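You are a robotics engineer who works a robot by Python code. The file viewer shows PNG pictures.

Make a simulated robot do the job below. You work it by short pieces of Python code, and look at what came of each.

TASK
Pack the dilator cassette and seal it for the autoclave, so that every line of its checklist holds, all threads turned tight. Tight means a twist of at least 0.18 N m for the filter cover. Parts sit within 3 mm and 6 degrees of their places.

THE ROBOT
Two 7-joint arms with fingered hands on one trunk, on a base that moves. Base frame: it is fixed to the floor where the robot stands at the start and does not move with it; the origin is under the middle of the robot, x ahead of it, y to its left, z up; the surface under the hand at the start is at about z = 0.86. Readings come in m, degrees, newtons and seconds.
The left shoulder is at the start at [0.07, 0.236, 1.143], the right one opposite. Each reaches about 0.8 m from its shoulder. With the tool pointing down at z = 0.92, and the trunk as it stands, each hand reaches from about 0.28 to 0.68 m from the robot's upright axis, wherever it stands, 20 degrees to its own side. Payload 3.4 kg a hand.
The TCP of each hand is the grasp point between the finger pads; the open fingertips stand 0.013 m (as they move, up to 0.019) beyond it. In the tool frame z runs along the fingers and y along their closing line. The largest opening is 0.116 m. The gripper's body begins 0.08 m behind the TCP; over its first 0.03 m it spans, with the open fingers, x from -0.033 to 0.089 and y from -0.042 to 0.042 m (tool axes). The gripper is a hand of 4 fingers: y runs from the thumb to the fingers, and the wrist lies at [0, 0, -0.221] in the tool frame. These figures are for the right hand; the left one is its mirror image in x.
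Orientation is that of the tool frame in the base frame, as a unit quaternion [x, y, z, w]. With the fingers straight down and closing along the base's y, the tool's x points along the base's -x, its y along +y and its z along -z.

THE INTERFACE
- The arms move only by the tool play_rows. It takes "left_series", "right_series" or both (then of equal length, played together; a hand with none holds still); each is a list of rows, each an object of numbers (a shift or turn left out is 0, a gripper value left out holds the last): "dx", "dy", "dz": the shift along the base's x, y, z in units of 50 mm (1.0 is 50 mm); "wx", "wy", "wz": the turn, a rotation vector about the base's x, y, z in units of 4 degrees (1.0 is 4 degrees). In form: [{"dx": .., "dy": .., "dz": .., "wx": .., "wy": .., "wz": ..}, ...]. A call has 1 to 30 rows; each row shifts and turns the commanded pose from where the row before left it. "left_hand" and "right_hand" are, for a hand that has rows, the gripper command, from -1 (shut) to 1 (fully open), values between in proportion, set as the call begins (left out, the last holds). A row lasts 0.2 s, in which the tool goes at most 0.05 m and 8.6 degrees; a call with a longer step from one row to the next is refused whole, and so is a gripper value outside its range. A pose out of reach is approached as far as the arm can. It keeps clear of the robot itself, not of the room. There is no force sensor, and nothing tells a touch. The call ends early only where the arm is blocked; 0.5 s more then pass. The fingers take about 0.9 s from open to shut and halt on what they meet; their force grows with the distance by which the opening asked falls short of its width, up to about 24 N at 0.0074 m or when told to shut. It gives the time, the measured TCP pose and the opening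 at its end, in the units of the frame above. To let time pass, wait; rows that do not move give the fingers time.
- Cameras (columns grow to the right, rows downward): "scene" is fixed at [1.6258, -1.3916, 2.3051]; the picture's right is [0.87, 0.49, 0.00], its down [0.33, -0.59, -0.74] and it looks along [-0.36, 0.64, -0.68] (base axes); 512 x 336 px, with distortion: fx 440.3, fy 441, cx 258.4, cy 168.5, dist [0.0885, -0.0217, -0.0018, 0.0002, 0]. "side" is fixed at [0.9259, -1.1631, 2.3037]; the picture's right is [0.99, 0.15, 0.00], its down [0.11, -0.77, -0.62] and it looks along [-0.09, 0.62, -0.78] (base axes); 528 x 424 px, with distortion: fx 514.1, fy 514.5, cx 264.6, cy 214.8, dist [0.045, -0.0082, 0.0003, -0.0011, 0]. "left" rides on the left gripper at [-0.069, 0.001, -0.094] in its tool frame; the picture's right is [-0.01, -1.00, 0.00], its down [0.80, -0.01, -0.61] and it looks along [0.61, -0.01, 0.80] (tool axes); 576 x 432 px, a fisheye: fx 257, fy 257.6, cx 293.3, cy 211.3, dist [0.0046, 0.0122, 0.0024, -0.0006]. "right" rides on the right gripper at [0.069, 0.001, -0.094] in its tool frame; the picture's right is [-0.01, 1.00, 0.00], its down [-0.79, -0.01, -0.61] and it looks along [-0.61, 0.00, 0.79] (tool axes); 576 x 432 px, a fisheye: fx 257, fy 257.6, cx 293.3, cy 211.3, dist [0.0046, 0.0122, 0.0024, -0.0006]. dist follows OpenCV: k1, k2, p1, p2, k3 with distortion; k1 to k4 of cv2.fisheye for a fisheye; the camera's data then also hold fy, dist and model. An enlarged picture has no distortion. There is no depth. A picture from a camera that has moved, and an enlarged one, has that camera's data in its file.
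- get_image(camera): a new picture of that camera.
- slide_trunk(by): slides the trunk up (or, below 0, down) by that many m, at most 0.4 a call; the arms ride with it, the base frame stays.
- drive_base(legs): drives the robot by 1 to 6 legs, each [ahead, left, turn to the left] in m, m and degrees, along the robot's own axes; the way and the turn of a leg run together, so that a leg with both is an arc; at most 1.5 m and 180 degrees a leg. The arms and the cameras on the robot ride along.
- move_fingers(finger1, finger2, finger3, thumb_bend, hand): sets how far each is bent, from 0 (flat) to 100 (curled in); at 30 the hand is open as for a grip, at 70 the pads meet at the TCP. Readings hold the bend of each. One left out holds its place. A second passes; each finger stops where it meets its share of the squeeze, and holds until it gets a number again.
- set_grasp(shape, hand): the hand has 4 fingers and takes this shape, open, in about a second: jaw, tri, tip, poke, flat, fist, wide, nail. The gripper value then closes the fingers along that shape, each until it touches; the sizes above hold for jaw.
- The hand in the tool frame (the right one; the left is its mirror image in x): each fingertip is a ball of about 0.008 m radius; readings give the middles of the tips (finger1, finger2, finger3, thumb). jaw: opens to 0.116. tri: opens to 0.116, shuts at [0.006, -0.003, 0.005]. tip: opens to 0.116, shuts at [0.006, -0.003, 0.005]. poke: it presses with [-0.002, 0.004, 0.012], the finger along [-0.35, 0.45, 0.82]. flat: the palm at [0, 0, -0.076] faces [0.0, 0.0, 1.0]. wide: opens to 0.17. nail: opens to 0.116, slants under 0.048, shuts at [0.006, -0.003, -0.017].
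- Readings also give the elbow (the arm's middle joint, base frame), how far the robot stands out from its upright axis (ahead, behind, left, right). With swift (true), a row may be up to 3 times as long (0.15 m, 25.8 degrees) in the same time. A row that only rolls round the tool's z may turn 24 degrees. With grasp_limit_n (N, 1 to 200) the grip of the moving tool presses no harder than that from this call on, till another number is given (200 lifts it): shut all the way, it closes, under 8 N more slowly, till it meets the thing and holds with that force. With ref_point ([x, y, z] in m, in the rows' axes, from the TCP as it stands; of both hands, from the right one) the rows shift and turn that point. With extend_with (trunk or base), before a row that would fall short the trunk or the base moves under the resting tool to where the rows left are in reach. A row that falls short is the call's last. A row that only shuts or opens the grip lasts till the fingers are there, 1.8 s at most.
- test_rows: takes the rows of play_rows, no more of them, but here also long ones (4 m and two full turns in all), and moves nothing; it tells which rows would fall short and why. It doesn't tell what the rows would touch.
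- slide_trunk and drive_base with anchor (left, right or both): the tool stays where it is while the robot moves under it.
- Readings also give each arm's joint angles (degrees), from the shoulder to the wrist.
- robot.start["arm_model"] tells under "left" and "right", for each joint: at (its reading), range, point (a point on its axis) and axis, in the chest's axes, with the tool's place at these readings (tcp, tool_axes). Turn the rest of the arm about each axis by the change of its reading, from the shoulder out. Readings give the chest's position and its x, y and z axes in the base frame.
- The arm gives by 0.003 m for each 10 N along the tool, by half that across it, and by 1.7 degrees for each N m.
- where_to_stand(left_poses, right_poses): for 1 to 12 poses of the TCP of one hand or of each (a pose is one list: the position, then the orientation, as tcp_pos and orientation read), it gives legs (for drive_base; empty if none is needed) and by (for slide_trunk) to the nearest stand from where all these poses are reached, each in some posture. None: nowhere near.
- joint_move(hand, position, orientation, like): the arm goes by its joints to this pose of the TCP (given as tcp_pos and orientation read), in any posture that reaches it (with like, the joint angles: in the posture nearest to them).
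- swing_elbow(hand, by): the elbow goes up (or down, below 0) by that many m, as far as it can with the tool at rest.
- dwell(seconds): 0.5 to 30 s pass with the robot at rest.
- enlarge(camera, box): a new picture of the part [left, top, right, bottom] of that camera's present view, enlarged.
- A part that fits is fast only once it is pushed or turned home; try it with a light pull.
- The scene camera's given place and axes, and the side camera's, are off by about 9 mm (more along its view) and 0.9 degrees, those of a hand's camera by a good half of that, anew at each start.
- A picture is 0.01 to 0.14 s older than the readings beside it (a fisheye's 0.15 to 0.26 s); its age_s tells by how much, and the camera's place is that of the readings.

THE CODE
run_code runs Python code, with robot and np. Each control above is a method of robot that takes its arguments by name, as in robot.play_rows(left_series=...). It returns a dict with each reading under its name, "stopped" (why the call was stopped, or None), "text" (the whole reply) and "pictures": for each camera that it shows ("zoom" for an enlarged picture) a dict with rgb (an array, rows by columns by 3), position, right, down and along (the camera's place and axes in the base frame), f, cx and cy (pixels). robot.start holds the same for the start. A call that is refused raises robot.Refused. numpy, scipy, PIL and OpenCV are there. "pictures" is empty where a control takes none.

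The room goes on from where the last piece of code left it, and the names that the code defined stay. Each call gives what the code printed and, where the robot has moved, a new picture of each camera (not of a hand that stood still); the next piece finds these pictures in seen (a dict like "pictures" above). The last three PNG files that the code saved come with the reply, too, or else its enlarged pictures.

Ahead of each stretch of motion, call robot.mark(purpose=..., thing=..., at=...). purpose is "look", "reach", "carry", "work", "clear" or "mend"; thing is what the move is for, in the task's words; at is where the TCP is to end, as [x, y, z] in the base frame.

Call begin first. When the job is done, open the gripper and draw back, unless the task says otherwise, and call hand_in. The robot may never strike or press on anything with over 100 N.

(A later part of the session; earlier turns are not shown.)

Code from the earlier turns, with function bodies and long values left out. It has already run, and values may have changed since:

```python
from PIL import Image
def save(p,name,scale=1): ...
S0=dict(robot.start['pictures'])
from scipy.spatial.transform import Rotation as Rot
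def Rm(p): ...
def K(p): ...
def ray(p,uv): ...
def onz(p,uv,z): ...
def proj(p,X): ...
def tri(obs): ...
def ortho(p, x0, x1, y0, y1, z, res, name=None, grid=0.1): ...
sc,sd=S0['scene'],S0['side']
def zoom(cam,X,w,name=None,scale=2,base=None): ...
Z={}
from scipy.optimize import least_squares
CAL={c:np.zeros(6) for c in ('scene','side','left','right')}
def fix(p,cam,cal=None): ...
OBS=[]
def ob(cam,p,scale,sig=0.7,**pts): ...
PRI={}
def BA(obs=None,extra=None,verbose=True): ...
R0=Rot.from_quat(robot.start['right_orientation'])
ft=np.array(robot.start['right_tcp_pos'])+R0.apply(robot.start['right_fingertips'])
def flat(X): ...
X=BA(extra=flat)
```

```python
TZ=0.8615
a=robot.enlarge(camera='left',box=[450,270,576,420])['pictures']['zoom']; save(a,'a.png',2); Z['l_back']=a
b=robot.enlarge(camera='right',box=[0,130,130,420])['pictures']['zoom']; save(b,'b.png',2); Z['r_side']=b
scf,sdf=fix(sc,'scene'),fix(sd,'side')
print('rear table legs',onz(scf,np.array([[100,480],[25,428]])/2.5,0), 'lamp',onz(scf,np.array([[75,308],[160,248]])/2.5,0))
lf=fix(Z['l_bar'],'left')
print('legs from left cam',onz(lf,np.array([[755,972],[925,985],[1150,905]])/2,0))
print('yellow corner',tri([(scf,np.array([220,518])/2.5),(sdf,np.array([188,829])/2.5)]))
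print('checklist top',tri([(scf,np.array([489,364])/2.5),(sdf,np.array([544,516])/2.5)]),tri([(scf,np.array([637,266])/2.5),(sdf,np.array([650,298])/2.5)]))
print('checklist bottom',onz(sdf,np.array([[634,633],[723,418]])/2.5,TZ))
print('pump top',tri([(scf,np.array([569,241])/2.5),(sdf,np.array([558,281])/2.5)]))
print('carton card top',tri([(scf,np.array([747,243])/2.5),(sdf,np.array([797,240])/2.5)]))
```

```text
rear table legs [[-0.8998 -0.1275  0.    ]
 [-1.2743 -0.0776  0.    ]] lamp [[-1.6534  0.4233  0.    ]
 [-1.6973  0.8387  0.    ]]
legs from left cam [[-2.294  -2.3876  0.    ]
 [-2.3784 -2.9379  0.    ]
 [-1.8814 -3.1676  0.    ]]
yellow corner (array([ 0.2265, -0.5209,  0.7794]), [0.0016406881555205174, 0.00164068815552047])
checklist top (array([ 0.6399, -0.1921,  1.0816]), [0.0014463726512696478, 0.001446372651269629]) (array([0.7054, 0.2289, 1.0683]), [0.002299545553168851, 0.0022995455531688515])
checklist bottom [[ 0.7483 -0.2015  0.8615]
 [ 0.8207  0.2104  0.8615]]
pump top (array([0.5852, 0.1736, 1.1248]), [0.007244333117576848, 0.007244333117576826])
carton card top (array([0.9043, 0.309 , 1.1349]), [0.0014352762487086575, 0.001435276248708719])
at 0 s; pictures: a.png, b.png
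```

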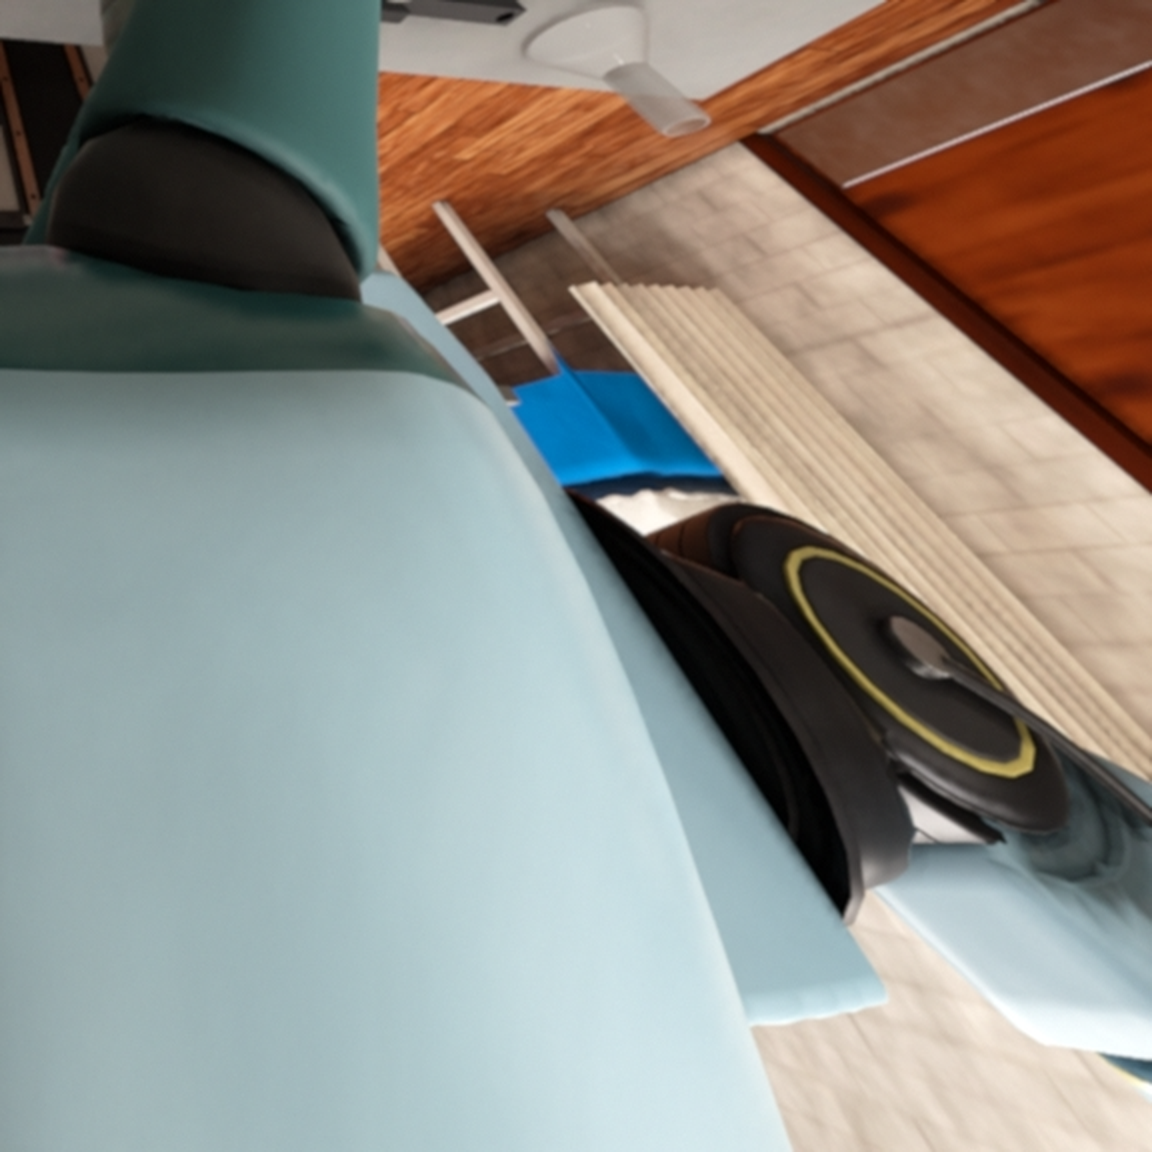

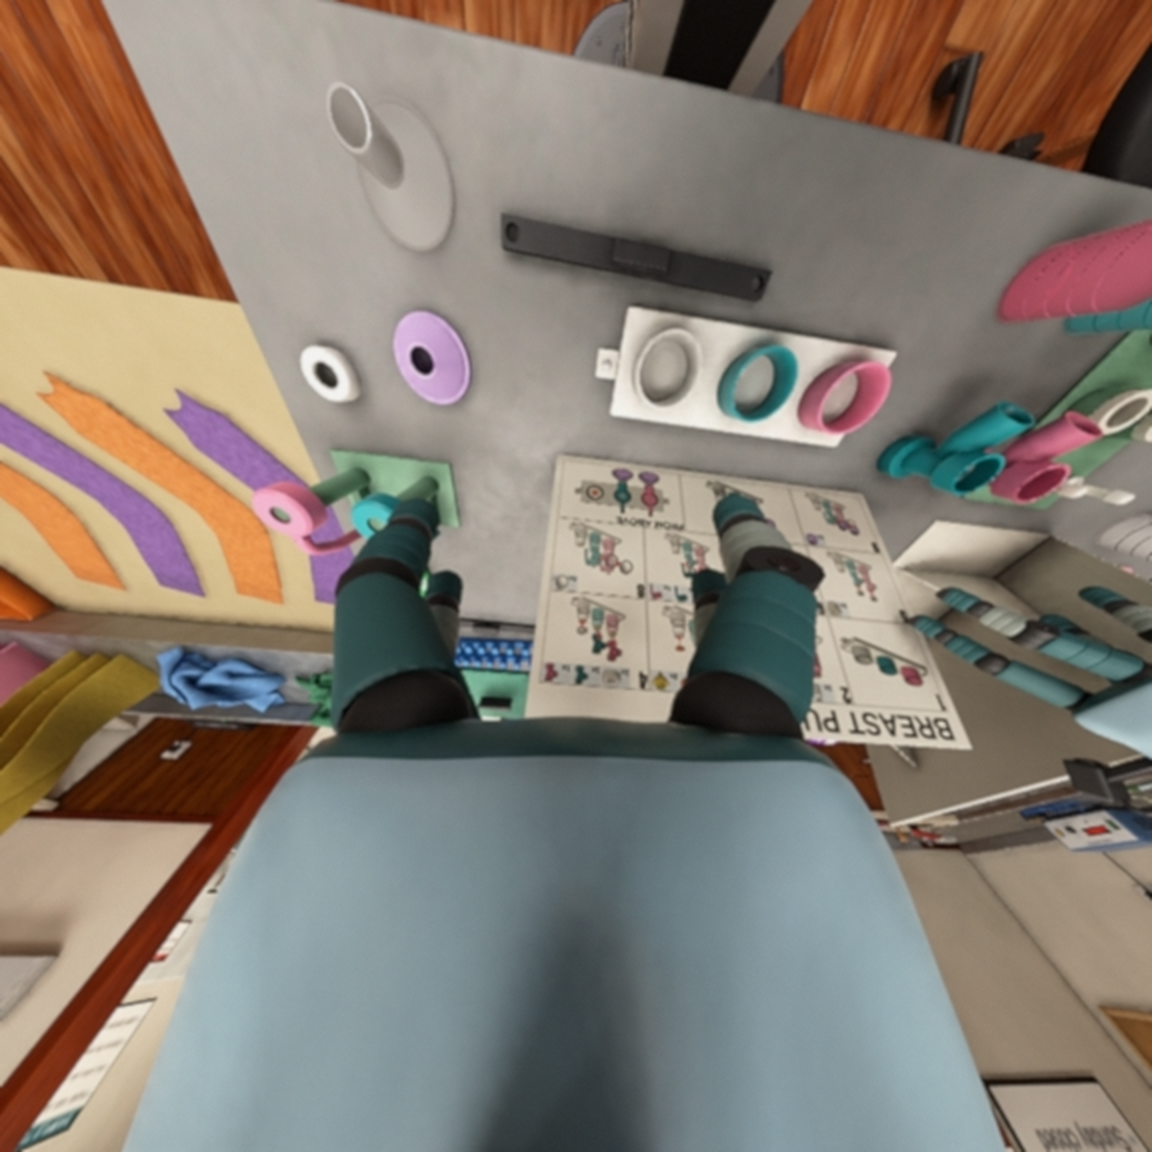

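```python
ST=dict(robot.start)
def upd(r):
    for k,v in r.items():
        if k not in('pictures','text'): ST[k]=v
    if r.get('stopped'): print('STOPPED',r['stopped'])
    return r
RD=Rot.from_quat([0,1,0,0])
def yaw(psi): return Rot.from_euler('z',psi,degrees=True)*RD
def pose(h): return np.array(ST[h+'_tcp_pos']),Rot.from_quat(ST[h+'_orientation'])
def show(*hs):
    for h in hs or ('left','right'):
        p,R=pose(h); e=(R*RD.inv()).as_euler('ZYX',degrees=True)
        print(h,p,'ypr',e.round(2),'gap',ST[h+'_finger_gap'],'q',ST[h+'_joint angles'],'elbow',ST[h+'_elbow'])
    print('base',ST['robot x, y, heading'],'chest',ST['chest position'],'t',ST['time_s'])
robot.mark(purpose='reach',thing='black bar on the near side of the table',at=[0.22,-0.13,1.04])
r=upd(robot.drive_base(legs=[[-0.27,-0.35,0]]))
print(r['text']); show()
```

```text
time_s: 3.1
left_tcp_pos: [0.2246, -0.1104, 1.0414]
left_orientation: [0.002, 1.0, 0.001, 0.0]
left_finger_gap: 0.116
left_shape: jaw
left_bend: [30.0, 30.0, 30.0, 30.0]
left_fingertips: [[-0.0191, 0.0666, 0.0046], [0.0184, 0.0657, 0.0053], [0.0194, -0.0662, 0.0049], [-0.0191, -0.0659, 0.0045]]
left_joint angles: [84.0, 45.4, -60.6, 94.4, -92.6, 115.3, -42.7]
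left_elbow: [0.0134, 0.0753, 1.1332]
right_tcp_pos: [0.0978, -0.5321, 1.131]
right_orientation: [0.001, 1.0, 0.0, -0.001]
right_finger_gap: 0.1162
right_shape: jaw
right_bend: [30.0, 30.0, 30.0, 30.0]
right_fingertips: [[0.0194, 0.0661, 0.005], [-0.0192, 0.0669, 0.0051], [-0.0179, -0.0669, 0.0046], [0.0188, -0.066, 0.0054]]
right_joint angles: [-6.4, 146.6, 32.7, 114.2, -31.8, 81.0, 130.1]
right_elbow: [-0.145, -0.7161, 1.3749]
trunk travel left (down, up): [-0.65, 0.29]
robot x, y, heading: [-0.2614, -0.3409, 0.1]
stands out: [0.585, 0.263, 0.489, 0.448]
chest position: [-0.2634, -0.3425, 1.1422]
chest axes: [[1.0, -0.0014, -0.0018], [0.0014, 1.0, 0.0004], [0.0018, -0.0004, 1.0]]
left [ 0.2246 -0.1104  1.0414] ypr [-0.23  0.    0.11] gap 0.116 q [84.0, 45.4, -60.6, 94.4, -92.6, 115.3, -42.7] elbow [0.0134, 0.0753, 1.1332]
right [ 0.0978 -0.5321  1.131 ] ypr [-0.11  0.11 -0.  ] gap 0.1162 q [-6.4, 146.6, 32.7, 114.2, -31.8, 81.0, 130.1] elbow [-0.145, -0.7161, 1.3749]
base [-0.2614, -0.3409, 0.1] chest [-0.2634, -0.3425, 1.1422] t 3.1
at 3 s; pictures: scene, right, left, side
```

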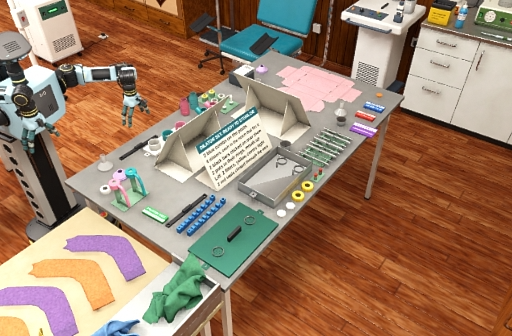

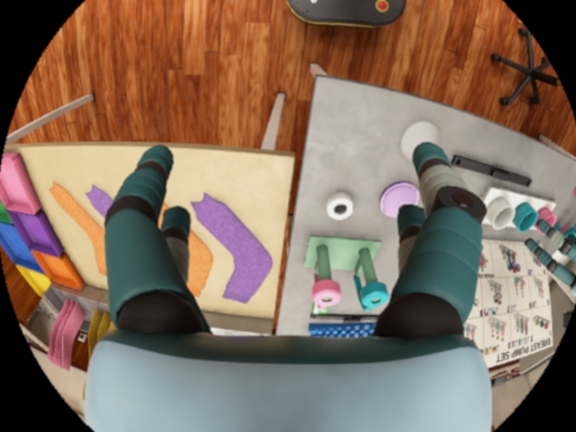

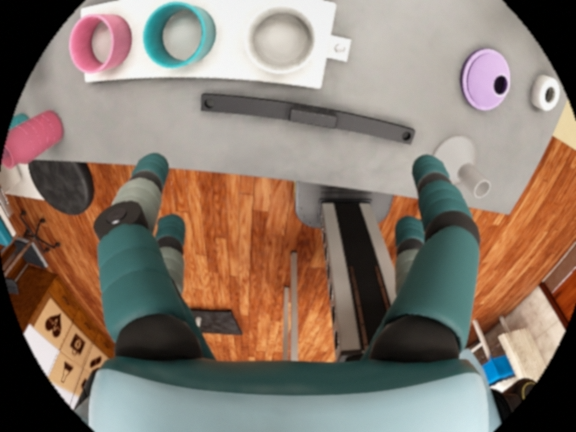

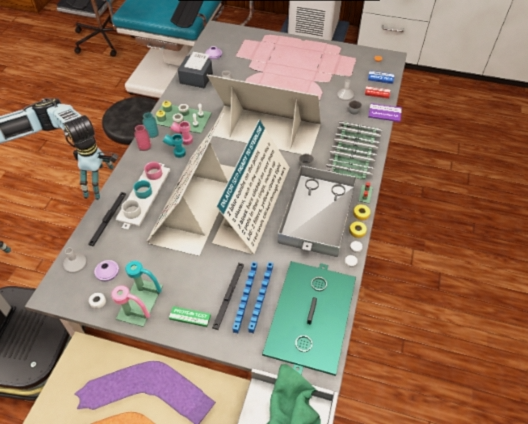

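```python
S1=dict(seen)
Z['l_bar1']=robot.enlarge(camera='left',box=[190,20,430,160])['pictures']['zoom']; save(Z['l_bar1'],'a.png',2)
Z['r_s1']=robot.enlarge(camera='right',box=[0,100,130,300])['pictures']['zoom']; save(Z['r_s1'],'b.png',2)
p=fix(Z['l_bar1'],'left')
for n in ('b1a','b1b','screw','b1c'): print(n,(proj(p,X[n])[0]+.5)*2-.5)
```

```text
b1a [911.1627 839.159 ]
b1b [133.2288 714.8534]
screw [655.6702 459.7293]
b1c [924.9392 872.8812]
at 3 s; pictures: a.png, b.png
```

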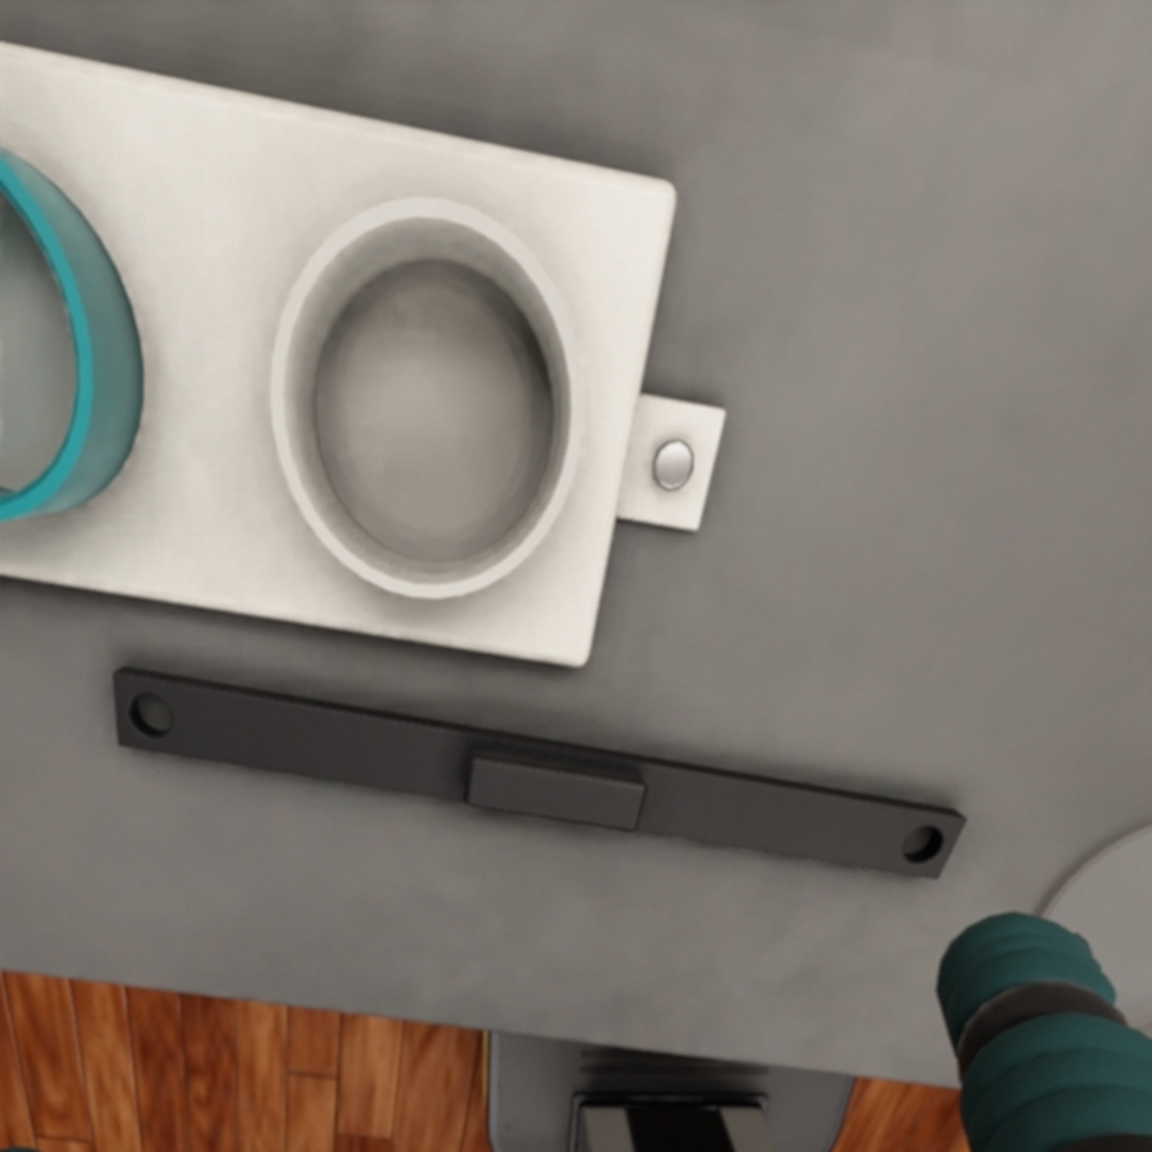

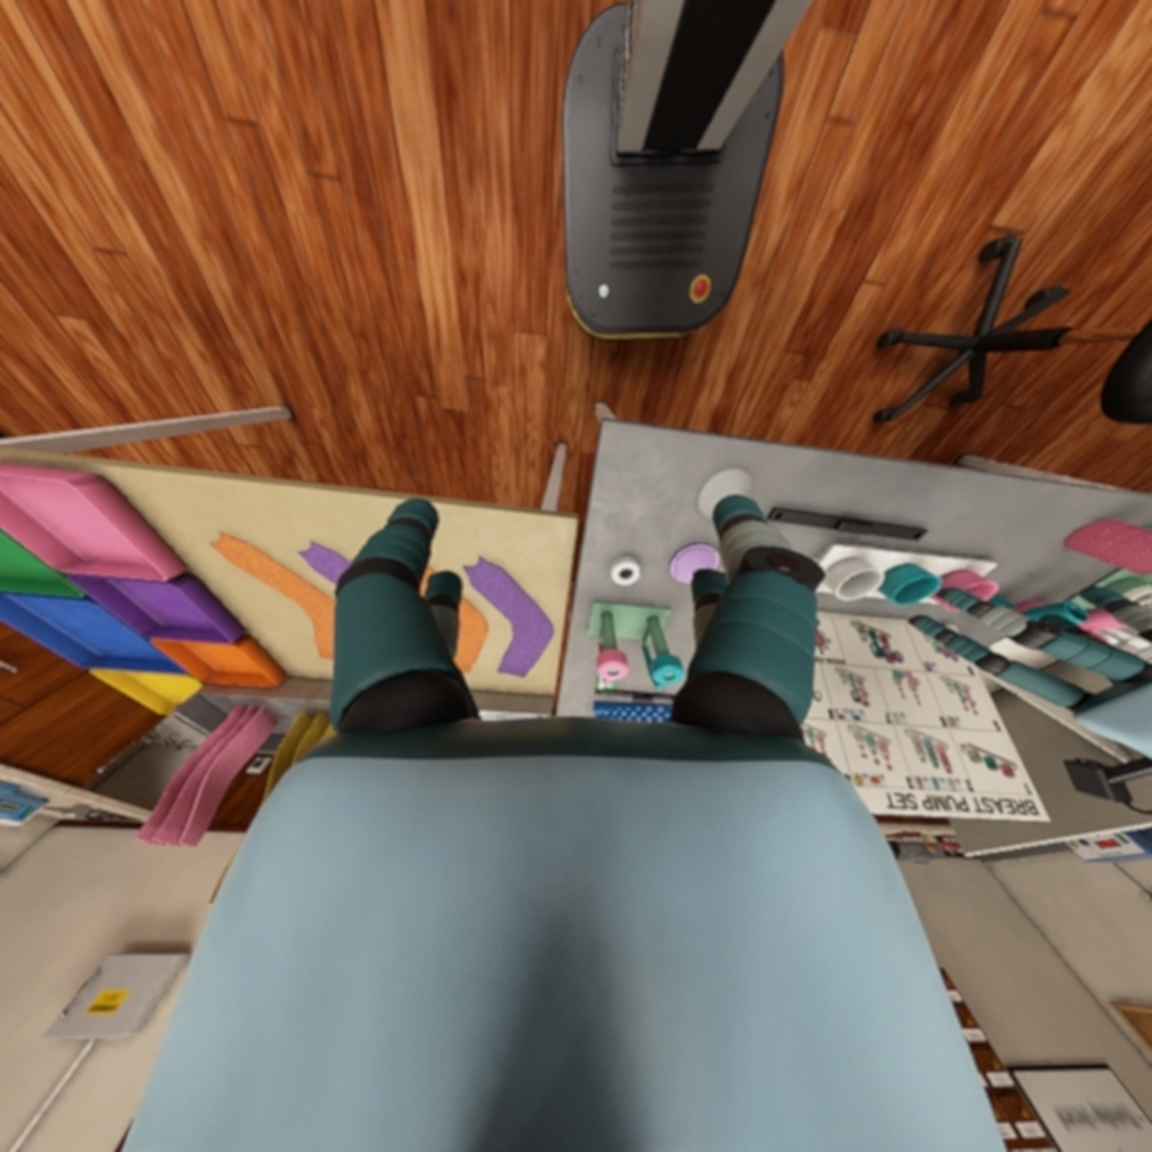

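```python
from scipy.spatial.transform import Slerp
from scipy.ndimage import gaussian_filter1d
CMD={h:pose(h) for h in ('left','right')}
def G(gap): return float(np.clip(-1+2*gap/0.116,-1,1))
def plan(h,wps,v=0.04,w=7.0,smooth=0.8,start=None):
    """wps: (pos, rot or None[, v]); gives list of poses, corners rounded, eased at both ends"""
    p,R=start or CMD[h]; P=[np.array(p)];Rs=[R];T=[0.]
    for wp in wps:
        q=np.array(wp[0],float); Q=wp[1] if wp[1] is not None else Rs[-1]; vv=wp[2] if len(wp)>2 else v
        t=max(np.linalg.norm(q-P[-1])/vv,np.degrees((Q*Rs[-1].inv()).magnitude())/w,0.05)
        P.append(q);Rs.append(Q);T.append(T[-1]+t)
    T=np.array(T);P=np.array(P); sl=Slerp(T,Rot.concatenate(Rs))
    pad=1.5*smooth; ts=np.arange(-6,T[-1]+6,0.05); tc=np.clip(ts,0,T[-1])
    pp=np.c_[[np.interp(tc,T,P[:,i]) for i in range(3)]].T; qq=sl(tc).as_quat()
    for i in range(1,len(qq)):
        if qq[i]@qq[i-1]<0: qq[i]*=-1
    if smooth>0:
        pp=gaussian_filter1d(pp,smooth/0.05,axis=0,mode='nearest',truncate=1.5); qq=gaussian_filter1d(qq,smooth/0.05,axis=0,mode='nearest',truncate=1.5)
    n=max(1,int(np.ceil(T[-1]+2*pad-0.5))); tt=np.linspace(-pad,T[-1]+pad,n+1)[1:]
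    out=[(np.array([np.interp(t,ts,pp[:,i]) for i in range(3)]),Rot.from_quat([np.interp(t,ts,qq[:,i]) for i in range(4)])) for t in tt]
    out[-1]=(P[-1],Rs[-1])
    return out
def torows(h,poses,start=None):
    p,R=start or CMD[h]; rows=[]
    for q,Q in poses:
        d=(q-p)/0.05; wv=np.degrees((Q*R.inv()).as_rotvec())/4
        rows.append(dict(zip(('dx','dy','dz','wx','wy','wz'),[round(float(x),5) for x in np.r_[d,wv]]))); p,R=q,Q
    return rows
def play(left=None,right=None,lg=None,rg=None,**kw):
    S={h:s for h,s in (('left',left),('right',right)) if s}
    n=max(len(s) for s in S.values())
    S={h:list(s)+[s[-1]]*(n-len(s)) for h,s in S.items()}
    for i in range(0,n,30):
        a=dict(kw)
        for h,s in S.items():
            a[h+'_series']=torows(h,s[i:i+30]); g=lg if h=='left' else rg
            if g is not None and i==0: a[h+'_hand']=g
        r=upd(robot.play_rows(**a))
        for h,s in S.items(): CMD[h]=s[i:i+30][-1]
        if r.get('stopped'):
            print(r['text'][:600])
            for h in S: CMD[h]=pose(h)
            break
    for h in S:
        p,R=pose(h); print(' ',h,'at',p,'err mm',((p-CMD[h][0])*1000).round(1),'deg',np.degrees((R*CMD[h][1].inv()).as_rotvec()).round(2),'gap',ST[h+'_finger_gap'])
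    return r
def go(h,wps,g=None,v=0.04,w=7.0,smooth=0.8,**kw):
    s=plan(h,wps,v,w,smooth)
    return play(**{h:s,h[0]+'g':g},**kw)
def grip(h,g,n=1,**kw): return play(**{h:[CMD[h]]*n,h[0]+'g':g},**kw)
def test(h,wps,**k):
    s=plan(h,wps,**k); rows=torows(h,s)
    if len(rows)>30: rows=torows(h,s[1::2]+[s[-1]])
    r=robot.test_rows(**{h+'_series':rows}); print(r['text'][:700]); return r
def pad2(h,s,n): return [CMD[h]]*n+list(s)
ob('left',Z['l_bar1'],2,b1a=(922,844),b1b=(151,714),screw=(673,464),b1c=(938,879),ear1=(696,530))
X=BA(extra=flat,verbose=False)
print({c:(np.degrees(v[:3]),v[3:]*1000) for c,v in CAL.items()})
bc=(X['b1a']+X['b1b'])/2; d=X['b1b']-X['b1a']; psi=np.degrees(np.arctan2(d[1],d[0])); print(bc,psi,np.linalg.norm(d))
test('left',[([bc[0],bc[1],0.94],yaw(psi)),([bc[0],bc[1],0.88],None)])
```

```text
{'scene': (array([-0.9141, -0.3011, -0.3855]), array([ 0.4605,  0.4711, -3.4104])), 'side': (array([ 0.4515, -0.0003, -0.2321]), array([ 2.8338, -4.1665,  3.9875])), 'left': (array([ 0.2601, -0.0681,  0.0466]), array([-3.5129,  0.0555, -1.9937])), 'right': (array([ 0.0822,  0.2978, -0.1435]), array([ 1.1033,  3.2676, -4.3986]))}
[ 0.2171 -0.1305  0.8688] 81.36536162157272 0.22441674730711522
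every row is in reach
left fingertips at the last pose, as now bent (base frame): [[0.155, -0.103, 0.875], [0.149, -0.141, 0.875], [0.28, -0.16, 0.875], [0.285, -0.123, 0.875]]
at 3 s; pictures: scene, side
```

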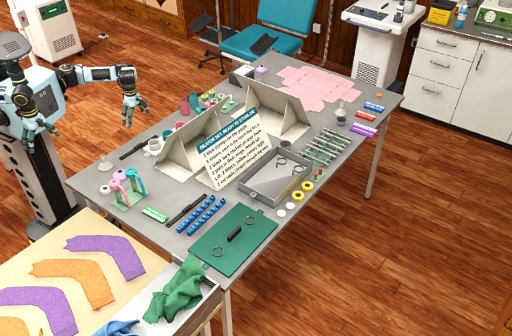

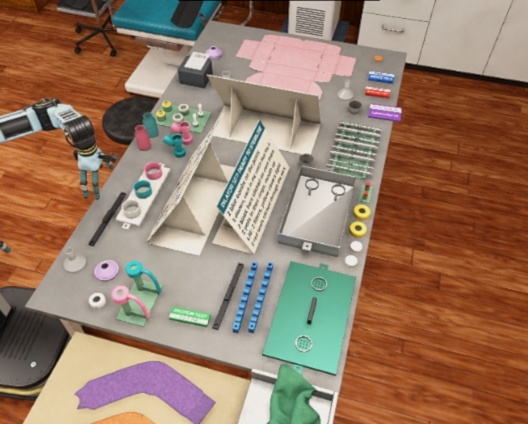

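```python
robot.mark(purpose='reach',thing='black bar',at=[float(bc[0]),float(bc[1]),0.882])
go('left',[([bc[0],bc[1],0.925],yaw(psi))],g=G(0.030),w=8)
show('left'); print(ST['left_fingertips'])
def hz(cam,box,name=None,scale=2):
    z=robot.enlarge(camera=cam,box=box)['pictures']['zoom']
    if name: save(z,name,scale)
    return z
Z['l2']=hz('left',[143,40,443,340],'a.png')
Z['sd2']=zoom('side',[0.22,-0.13,0.91],88,'b.png',2)
Z['sc2']=zoom('scene',[0.22,-0.13,0.91],86,'c.png',2)
```

```text
left at [ 0.2166 -0.1322  0.9251] err mm [-0.5 -1.7  0.1] deg [-0.01 -0.16  0.04] gap 0.0291
left [ 0.2166 -0.1322  0.9251] ypr [81.4  -0.01 -0.16] gap 0.0291 q [80.2, 50.0, -77.1, 101.8, -95.1, 96.3, 42.3] elbow [0.002, 0.0857, 1.1163]
base [-0.2614, -0.3409, 0.1] chest [-0.2635, -0.3407, 1.1437] t 7.0
[[-0.0195, 0.0231, 0.0049], [0.0183, 0.0225, 0.0052], [0.0196, -0.0232, 0.0049], [-0.0191, -0.0228, 0.0056]]
at 7 s; pictures: scene, left, side, a.png, b.png, c.png
```

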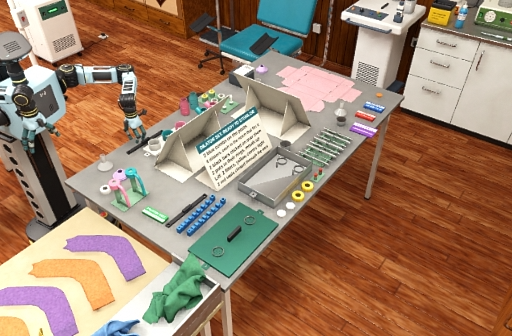

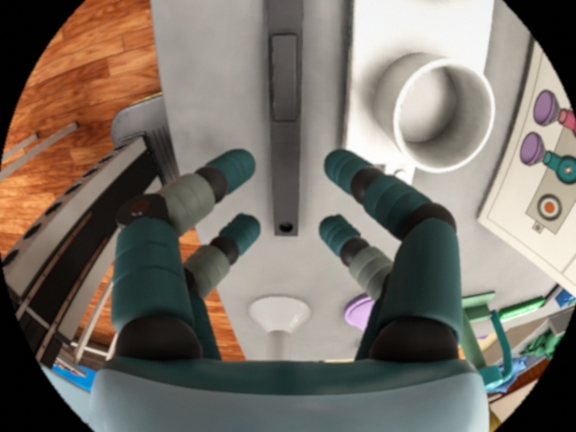

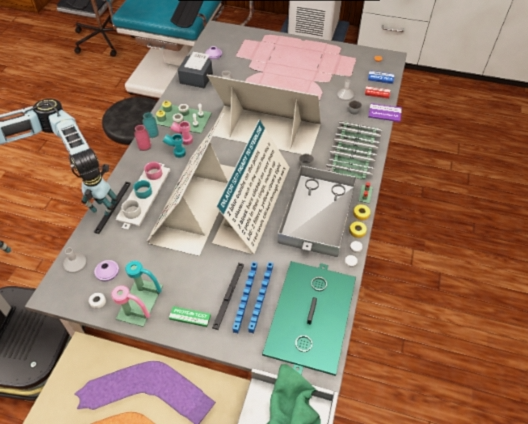

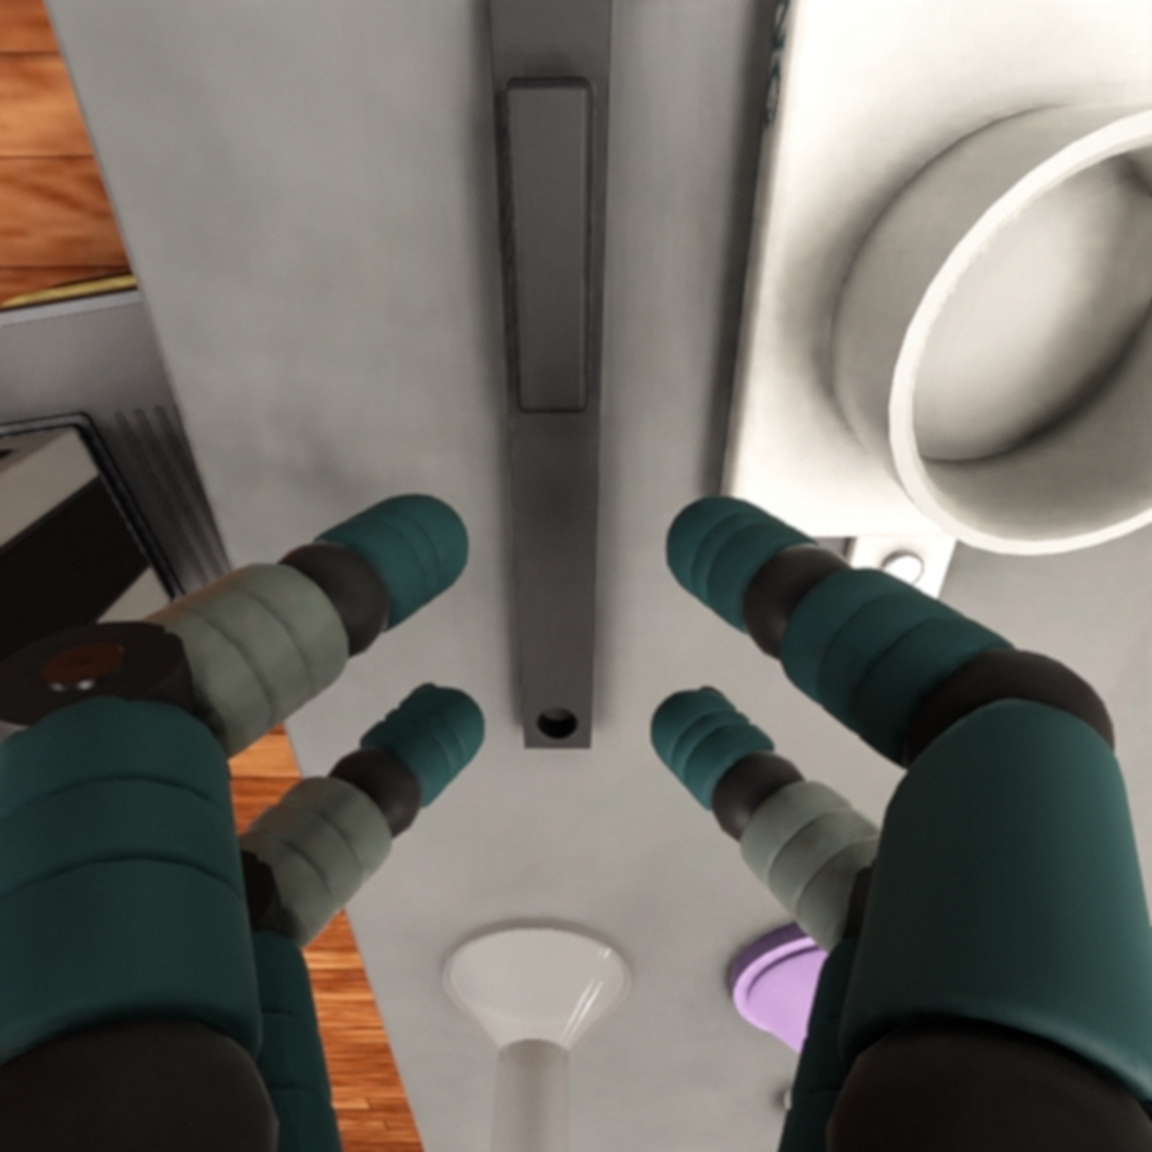

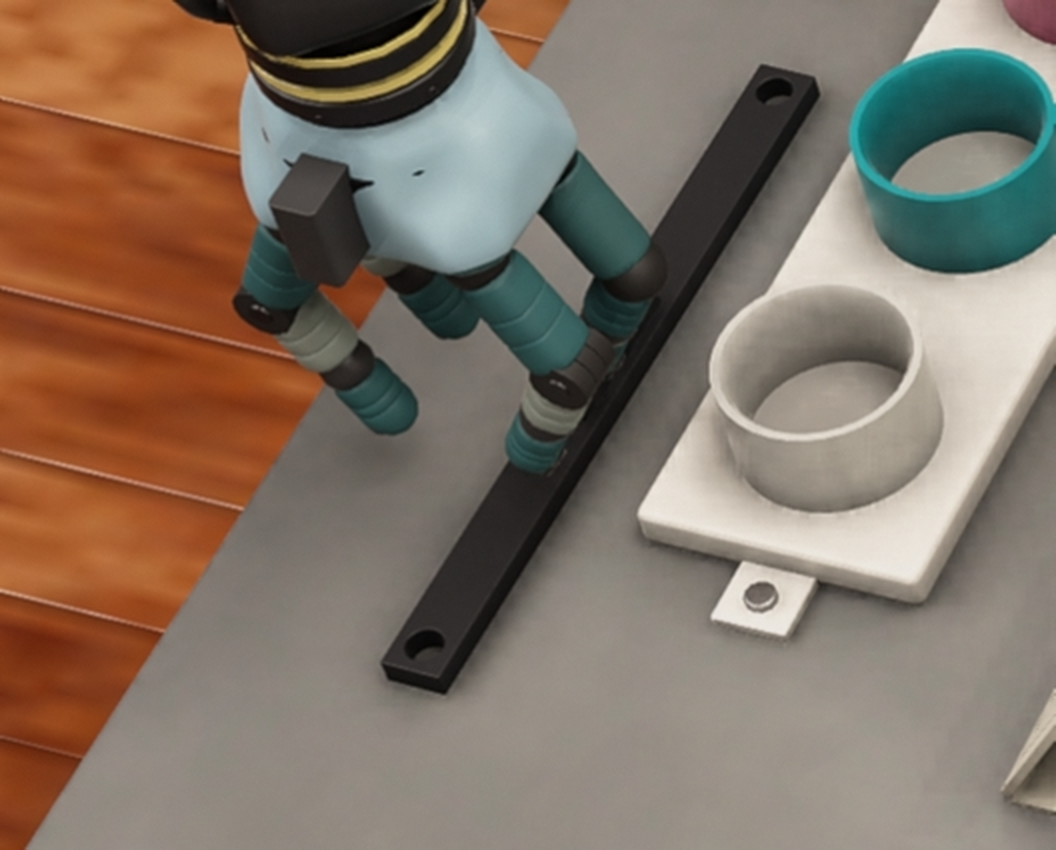

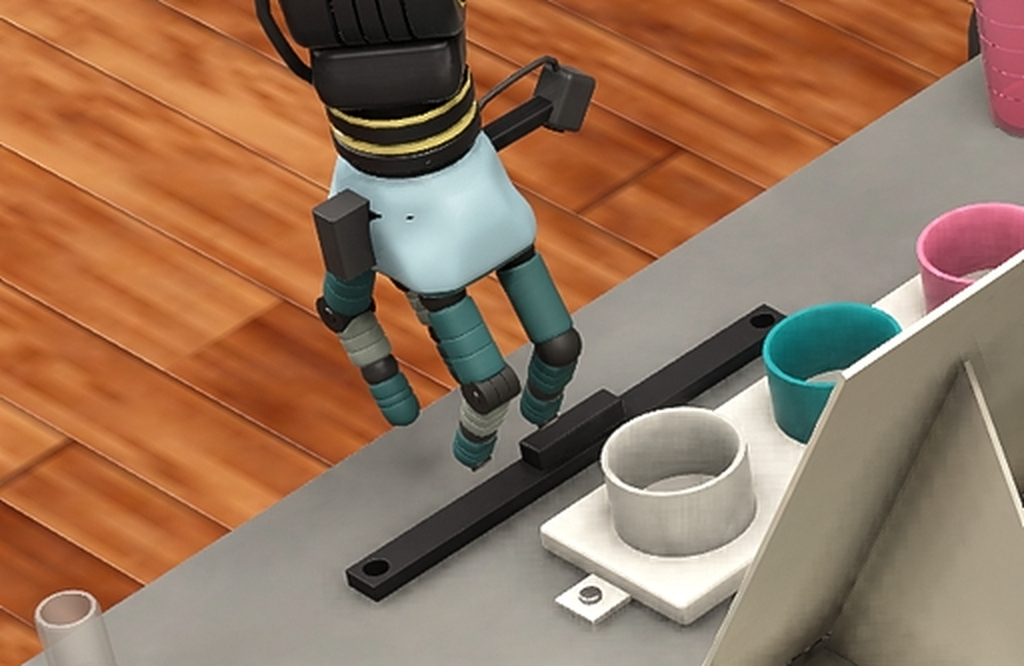

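```python
def key(o): return (o[1],)+tuple(np.round(o[2]['position'],4))
TOBS=[] # hand camera sees its own fingertip: (cam, pic, uv, world point by same readings, sigma)
def tips(h):
    p,R=pose(h); return p+R.apply(ST[h+'_fingertips'])
def tob(h,p,scale,sig,pts):
    T=tips(h)
    for i,uv in pts.items(): TOBS.append((h,{k:v for k,v in p.items() if k!='rgb'},(np.array(uv,float)+.5)/scale-.5,T[i],sig))
DP={}
def fixp(p,cam,d,cal=None):
    q=fix(p,cam,cal)
    R=Rm(q)@Rot.from_rotvec(d[:3]).as_matrix().T
    q['right'],q['down'],q['along']=R; q['position']=q['position']+d[3:]
    return q
def BA(obs=None,extra=None,verbose=True,names_show=None):
    obs=obs or OBS
    cnt={}
    for o in obs: cnt[o[0]]=cnt.get(o[0],0)+1
    names=sorted(n for n in cnt if cnt[n]>1 or n in PRI); obs=[o for o in obs if o[0] in names]
    cams=list(CAL); keys=sorted({key(o) for o in obs if o[1] in('left','right')}); nk=len(keys); ki={k:i for i,k in enumerate(keys)}
    ni={n:i for i,n in enumerate(names)}
    X0=[]
    for n in names:
        oo=[(fix(o[2],o[1]),o[3]) for o in obs if o[0]==n]
        X0.append(PRI[n][0] if n in PRI else tri(oo)[0])
    x0=np.r_[np.concatenate([CAL[c] for c in cams]),np.concatenate([DP.get(k,np.zeros(6)) for k in keys]),np.ravel(X0)]
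    sg={'scene':[.01]*3+[.006,.006,.012],'side':[.01]*3+[.006,.006,.012],'left':[.006]*3+[.003,.003,.005],'right':[.006]*3+[.003,.003,.005]}
    grp={}
    for j,o in enumerate(obs): grp.setdefault((key(o),o[2]['f'],o[2]['cx'],o[2]['cy']),[]).append(j)
    UV=np.array([o[3] for o in obs]); SG=np.array([o[4] for o in obs])[:,None]
    def res(x):
        cal={c:x[6*i:6*i+6] for i,c in enumerate(cams)}; D=x[24:24+6*nk].reshape(-1,6); XX=x[24+6*nk:].reshape(-1,3); X=dict(zip(names,XX))
        E=np.zeros((len(obs),2))
        for g,js in grp.items():
            o=obs[js[0]]; q=fixp(o[2],o[1],D[ki[g[0]]],cal) if g[0] in ki else fix(o[2],o[1],cal)
            E[js]=proj(q,XX[[ni[obs[j][0]] for j in js]])
        r=[((E-UV)/SG).ravel()]
        for h,p,uv,P,s in TOBS: r.append((proj(fix(p,h,cal),P)[0]-uv)/s)
        for c in cams: r.append(cal[c]/sg[c])
        r.append((D/([.002]*3+[.001]*3)).ravel())
        for n in names:
            if n in PRI: r.append((X[n]-PRI[n][0])/PRI[n][1])
        if extra: r.append(np.array(extra(X)))
        return np.concatenate(r)
    s=least_squares(res,x0,loss='soft_l1',f_scale=2,x_scale=0.001,max_nfev=25)
    for i,c in enumerate(cams): CAL[c]=s.x[6*i:6*i+6]
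    for k in keys: DP[k]=s.x[24+6*ki[k]:30+6*ki[k]]
    X=dict(zip(names,s.x[24+6*nk:].reshape(-1,3)))
    rr=res(s.x); r=rr[:2*len(obs)].reshape(-1,2)
    if verbose:
        for c in cams: print(c,np.degrees(CAL[c][:3]),CAL[c][3:]*1000)
        for k in keys: print(k[0],np.array(k[1:]),np.degrees(DP[k][:3]).round(2),(DP[k][3:]*1000).round(1))
        print('tips',rr[2*len(obs):2*len(obs)+2*len(TOBS)].round(1))
        for n in names:
            if names_show is None or n in names_show: print(n,X[n],[ (o[1],round(float(np.hypot(*q)*o[4]),1)) for o,q in zip(obs,r) if o[0]==n])
    return X
tob('left',Z['l2'],2,2.0,{0:(417,545),1:(445,725),2:(691,728),3:(717,547)})
ob('left',Z['l2'],2,b1a=(557,722),screw=(903,567),b1c=(525,747))
ob('side',Z['sd2'],2,b1a=(424,644),b1b=(774,90),screw=(760,595))
ob('scene',Z['sc2'],2,b1a=(376,567),b1b=(762,320),screw=(590,593))
X=BA(extra=flat,names_show=('b1a','b1b','screw','t1','b1c'))
def intool(h,p,uv,axis,val,scale=2):
    P,R=pose(h); q=fix(p,h); d=R.inv().apply(ray(q,(np.array(uv,float)+.5)/scale-.5)); o=R.inv().apply(q['position']-P)
    return (o+d*((val-o[axis])/d[:,axis])[:,None]).squeeze()
print('finger joints',intool('left',Z['l2'],[(717,547),(797,603),(1005,735)],0,-0.019))
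P,R=pose('left'); 
print('handle top',intool('left',Z['l2'],[(510,84),(588,84),(522,408),(584,408)],2,P[2]-0.881))
s2=fix(Z['sd2'],'side'); c2=fix(Z['sc2'],'scene')
print('handle corner',tri([(c2,np.array([523,438])/2),(fix(Z['sd_bar'],'side'),np.array([337,500])/2)]))
ring=tri([(s2,np.array([816,362])/2),(c2,np.array([675,451])/2)])[0]; print('ring',ring,R.inv().apply(ring-P))
print('ring edge',intool('left',Z['l2'],[(892,410),(915,300)],2,P[2]-ring[2]))
```

```text
scene [-1.0508 -0.2035  0.2293] [10.9751  1.9533 -9.7221]
side [0.1259 0.1111 0.3913] [ 4.9991 -0.6659  3.3588]
left [2.725  3.9409 2.0569] [10.5438 -4.7616 -3.1983]
right [-0.2426  0.1075 -3.3595] [-1.1154 -0.5797 -4.0377]
left [ 0.2264 -0.062   1.0199] [-0.25  0.19  0.21] [-1.6 -1.2  1.6]
left [ 0.2948 -0.1121  1.1349] [ 0.39 -0.32 -2.37] [ 3.9  2.3 -2.2]
left [0.5602 0.2312 1.134 ] [-0.16  0.08  0.06] [ 0.  -0.6  1. ]
right [ 0.2959 -0.1882  1.2252] [ 0.04  0.03 -0.07] [-0.1 -0.1  0.1]
tips [ 0.8 -1.   1.9 -2.3  0.5  1.5 -0.7  1.1]
b1a [ 0.1902 -0.2261  0.8534] [('side', 7.2), ('scene', 4.6), ('right', 1.9), ('left', 0.4), ('left', 0.4), ('left', 11.1), ('side', 73.3), ('scene', 49.8)]
b1b [0.2336 0.0047 0.8537] [('scene', 15.6), ('right', 0.8), ('left', 1.4), ('side', 52.7), ('scene', 34.4)]
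b1c [ 0.177  -0.2351  0.847 ] [('side', 1.7), ('scene', 1.3), ('right', 0.3), ('left', 2.6), ('left', 2.2)]
screw [ 0.2864 -0.1479  0.8579] [('side', 2.1), ('scene', 1.4), ('right', 7.8), ('left', 9.6), ('left', 31.5), ('side', 2.8), ('scene', 1.7)]
t1 [ 0.0806 -0.4975  0.8533] [('scene', 0.9), ('side', 0.4)]
finger joints [[-0.019  -0.0233  0.0071]
 [-0.019  -0.0334 -0.0076]
 [-0.019  -0.0527 -0.0325]]
handle top [[-0.0745  0.0112  0.0441]
 [-0.0745 -0.0004  0.0441]
 [-0.0265  0.012   0.0441]
 [-0.0268  0.0002  0.0441]]
handle corner (array([ 0.2027, -0.1171,  0.8671]), [0.023479720028080426, 0.023479720028080294])
ring [ 0.2894 -0.0862  0.8923] [-0.0564 -0.065   0.033 ]
ring edge [[-0.0317 -0.0528  0.0328]
 [-0.0486 -0.0518  0.0328]]
at 7 s; pictures: none, as the robot has not moved
```

```python
n0=len(OBS)-9
for j in range(n0,len(OBS)):
    o=OBS[j]
    if o[0].startswith('b1'): OBS[j]=(o[0]+'2',)+o[1:]
for c in CAL: CAL[c]=np.zeros(6)
DP.clear()
def flat2(X): return flat(X)+[(X['b1a'][2]-X[n][2])/.0005 for n in ('b1a2','b1b2')]
X=BA(extra=flat2,names_show=('b1a','b1b','screw','t1','b1c','b1a2','b1b2'))
print('finger joints',intool('left',Z['l2'],[(717,547),(797,603),(1005,735)],0,-0.019))
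P,R=pose('left'); 
print('handle top',intool('left',Z['l2'],[(510,84),(588,84),(522,408),(584,408)],2,P[2]-0.881))
s2=fix(Z['sd2'],'side'); c2=fix(Z['sc2'],'scene')
ring=tri([(s2,np.array([816,362])/2),(c2,np.array([675,451])/2)])[0]; print('ring',ring,R.inv().apply(ring-P))
print('ring edge',intool('left',Z['l2'],[(892,410),(915,300)],2,P[2]-ring[2]))
a=robot.get_image(camera='side')['pictures']['side']['rgb'].astype(int)
d=np.abs(a-S0['side']['rgb'].astype(int)).max(2); Image.fromarray(np.clip(d*3,0,255).astype(np.uint8)).resize((1056,848)).save('a.png')
```

```text
scene [-0.5761  0.0207 -0.483 ] [13.2678 -0.7793 -5.3956]
side [ 0.6837 -0.0565 -0.0143] [-4.4656 -3.7251 15.922 ]
left [-0.1174  0.7581  0.4601] [ 1.9303 -0.4553  8.9854]
right [-0.1163  0.0632 -0.1416] [ 0.8482 -9.0893  4.5631]
left [ 0.2264 -0.062   1.0199] [ 0.15  0.07 -0.06] [-5.9  7.1 -7.9]
left [ 0.2948 -0.1121  1.1349] [0.16 0.03 0.05] [-1.4  1.8 -4.5]
left [0.5602 0.2312 1.134 ] [ 0.02  0.03 -0.07] [-0.5  0.2  0.2]
right [ 0.2959 -0.1882  1.2252] [ 0.02  0.03 -0.05] [-0.3  0.1 -0.5]
tips [-1.3 -1.5 -0.2  3.7  5.   5.9  5.9 -0.6]
b1a [ 0.1932 -0.2407  0.85  ] [('side', 0.8), ('scene', 2.1), ('right', 0.4), ('left', 0.2), ('left', 0.4)]
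b1a2 [ 0.1946 -0.1884  0.8512] [('left', 0.8), ('side', 0.5), ('scene', 0.4)]
b1b [ 0.2266 -0.016   0.8498] [('scene', 0.7), ('right', 0.2), ('left', 0.5)]
b1b2 [0.2282 0.0344 0.8496] [('side', 0.4), ('scene', 0.2)]
b1c [ 0.1831 -0.2483  0.8511] [('side', 0.9), ('scene', 0.1), ('right', 0.1), ('left', 0.5)]
screw [ 0.284  -0.1543  0.8478] [('side', 0.3), ('scene', 0.2), ('right', 0.7), ('left', 0.5), ('left', 0.3), ('side', 0.5), ('scene', 0.1)]
t1 [ 0.0335 -0.4767  0.8088] [('scene', 0.7), ('side', 6.0)]
finger joints [[-0.019  -0.0195  0.005 ]
 [-0.019  -0.0273 -0.0097]
 [-0.019  -0.0422 -0.0337]]
handle top [[-0.0702  0.0106  0.0441]
 [-0.0702 -0.0004  0.0441]
 [-0.0257  0.0106  0.0441]
 [-0.0258 -0.0004  0.0441]]
ring [ 0.2913 -0.0962  0.8872] [-0.0467 -0.0684  0.0381]
ring edge [[-0.0281 -0.0519  0.0379]
 [-0.0447 -0.051   0.0379]]
at 7 s; pictures: a.png
```

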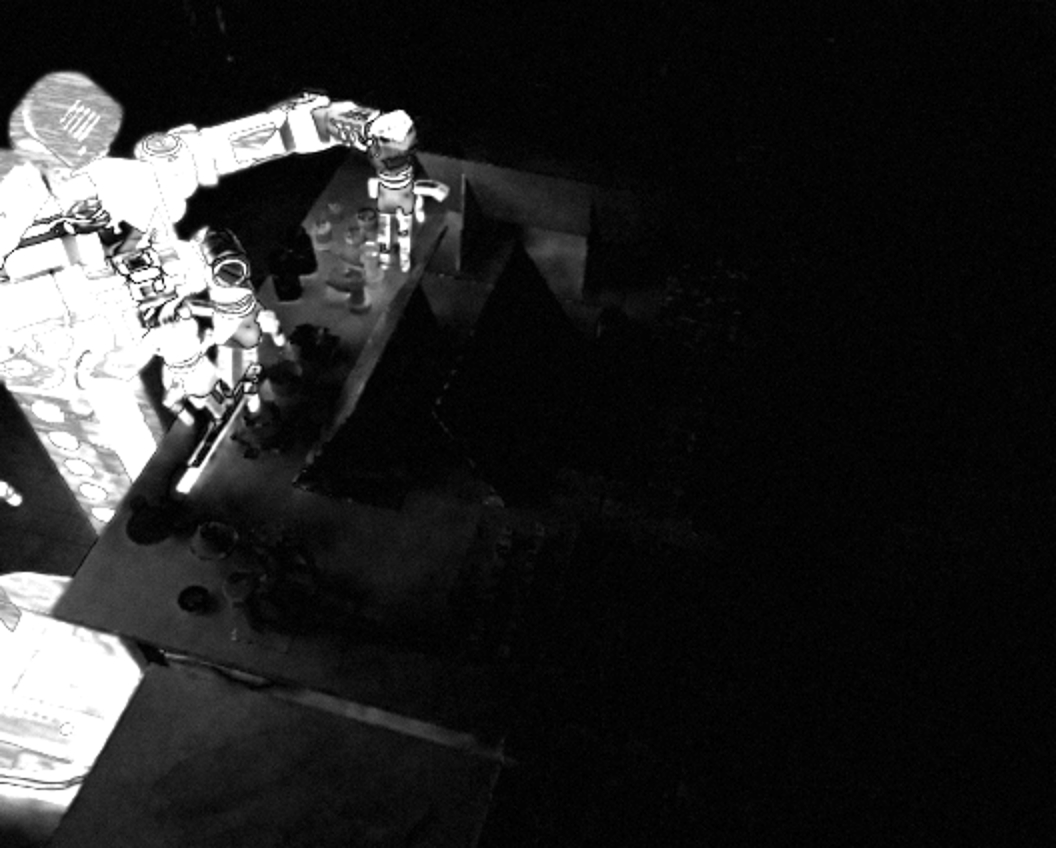

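```python
class _S: pass
def least_squares(res,x0,n=8,**k):
    x=np.array(x0,float)
    for it in range(n):
        r=res(x); J=np.empty((len(r),len(x)))
        for i in range(len(x)):
            y=x.copy(); y[i]+=1e-6; J[:,i]=(res(y)-r)/1e-6
        w=np.ones(len(r)) if it<2 else (1+(r/2)**2)**-.25
        dx=np.linalg.lstsq(J*w[:,None],-r*w,rcond=None)[0]; x+=dx
        if it>3 and np.abs(dx).max()<2e-5: break
    s=_S(); s.x=x; s.J=J*w[:,None]; return s
for c in CAL: CAL[c]=np.zeros(6)
DP.clear()
X=BA(extra=flat2,names_show=('b1a','b1b','screw','t1','b1c','b1a2','b1b2'))
print('finger joints',intool('left',Z['l2'],[(717,547),(797,603),(1005,735)],0,-0.019))
P,R=pose('left'); 
print('handle top',intool('left',Z['l2'],[(510,84),(588,84),(522,408),(584,408)],2,P[2]-0.881))
s2=fix(Z['sd2'],'side'); c2=fix(Z['sc2'],'scene')
ring=tri([(s2,np.array([816,362])/2),(c2,np.array([675,451])/2)])[0]; print('ring',ring,R.inv().apply(ring-P))
print('ring edge',intool('left',Z['l2'],[(892,410),(915,300)],2,P[2]-ring[2]))
```

```text
scene [-0.8936 -0.2616 -0.3148] [ 0.7389 -1.4583  1.8124]
side [ 0.4985 -0.0278 -0.127 ] [ 1.3868 -5.9596  7.9372]
left [0.1253 0.0341 0.1107] [ 1.7649  0.9191 -2.501 ]
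right [ 0.1347  0.2859 -0.0493] [-0.1498  4.1755 -3.8346]
left [ 0.2264 -0.062   1.0199] [-0.01  0.02 -0.04] [-1.  -0.7 -0.3]
left [ 0.2948 -0.1121  1.1349] [ 0.12 -0.06  0.03] [1.  1.8 0. ]
left [0.5602 0.2312 1.134 ] [-0.06  0.05 -0.02] [-0.2 -0.1  0.5]
right [ 0.2959 -0.1882  1.2252] [-0.02 -0.01 -0.02] [ 0.2 -0.   0.3]
tips [ 0.8 -0.8  0.8  0.   0.4  1.5 -0.3 -0.3]
b1a [ 0.2024 -0.2429  0.871 ] [('side', 0.4), ('scene', 0.9), ('right', 0.2), ('left', 0.2), ('left', 0.4)]
b1a2 [ 0.2031 -0.1908  0.8711] [('left', 0.3), ('side', 0.3), ('scene', 0.4)]
b1b [ 0.2358 -0.0222  0.871 ] [('scene', 0.3), ('right', 0.2), ('left', 0.4)]
b1b2 [0.2373 0.0295 0.871 ] [('side', 0.2), ('scene', 0.3)]
b1c [ 0.1922 -0.2505  0.8709] [('side', 0.1), ('scene', 0.5), ('right', 0.2), ('left', 0.5)]
screw [ 0.2919 -0.1572  0.8676] [('side', 0.3), ('scene', 0.3), ('right', 0.5), ('left', 0.2), ('left', 0.4), ('side', 0.1), ('scene', 0.1)]
t1 [ 0.0853 -0.5002  0.8647] [('scene', 0.6), ('side', 0.3)]
finger joints [[-0.019  -0.023   0.0053]
 [-0.019  -0.0316 -0.011 ]
 [-0.019  -0.048  -0.0379]]
handle top [[-0.0757  0.0097  0.0441]
 [-0.0759 -0.002   0.0441]
 [-0.0279  0.0096  0.0441]
 [-0.028  -0.0022  0.0441]]
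ring [ 0.2999 -0.1007  0.9081] [-0.0436 -0.0776  0.0172]
ring edge [[-0.0367 -0.0494  0.017 ]
 [-0.0519 -0.0484  0.017 ]]
at 7 s; pictures: none, as the robot has not moved
```

```python
P,R=CMD['left']
tgt=P+R.apply([-0.052,0.0038,0]); tgt[2]=0.882; print(tgt)
robot.mark(purpose='reach',thing='black bar',at=[float(x) for x in tgt])
go('left',[([tgt[0],tgt[1],0.912],None,0.03),(tgt,None,0.015)],g=G(0.022))
Z['l3']=hz('left',[143,40,443,340],'a.png')
Z['sc3']=zoom('scene',[0.22,-0.09,0.89],86,'c.png',2)
```

```text
[ 0.2211 -0.0785  0.882 ]
  left at [ 0.2212 -0.0781  0.8835] err mm [0.1 0.4 1.5] deg [0.   0.   0.04] gap 0.0213
at 9 s; pictures: scene, left, side, a.png, c.png
```

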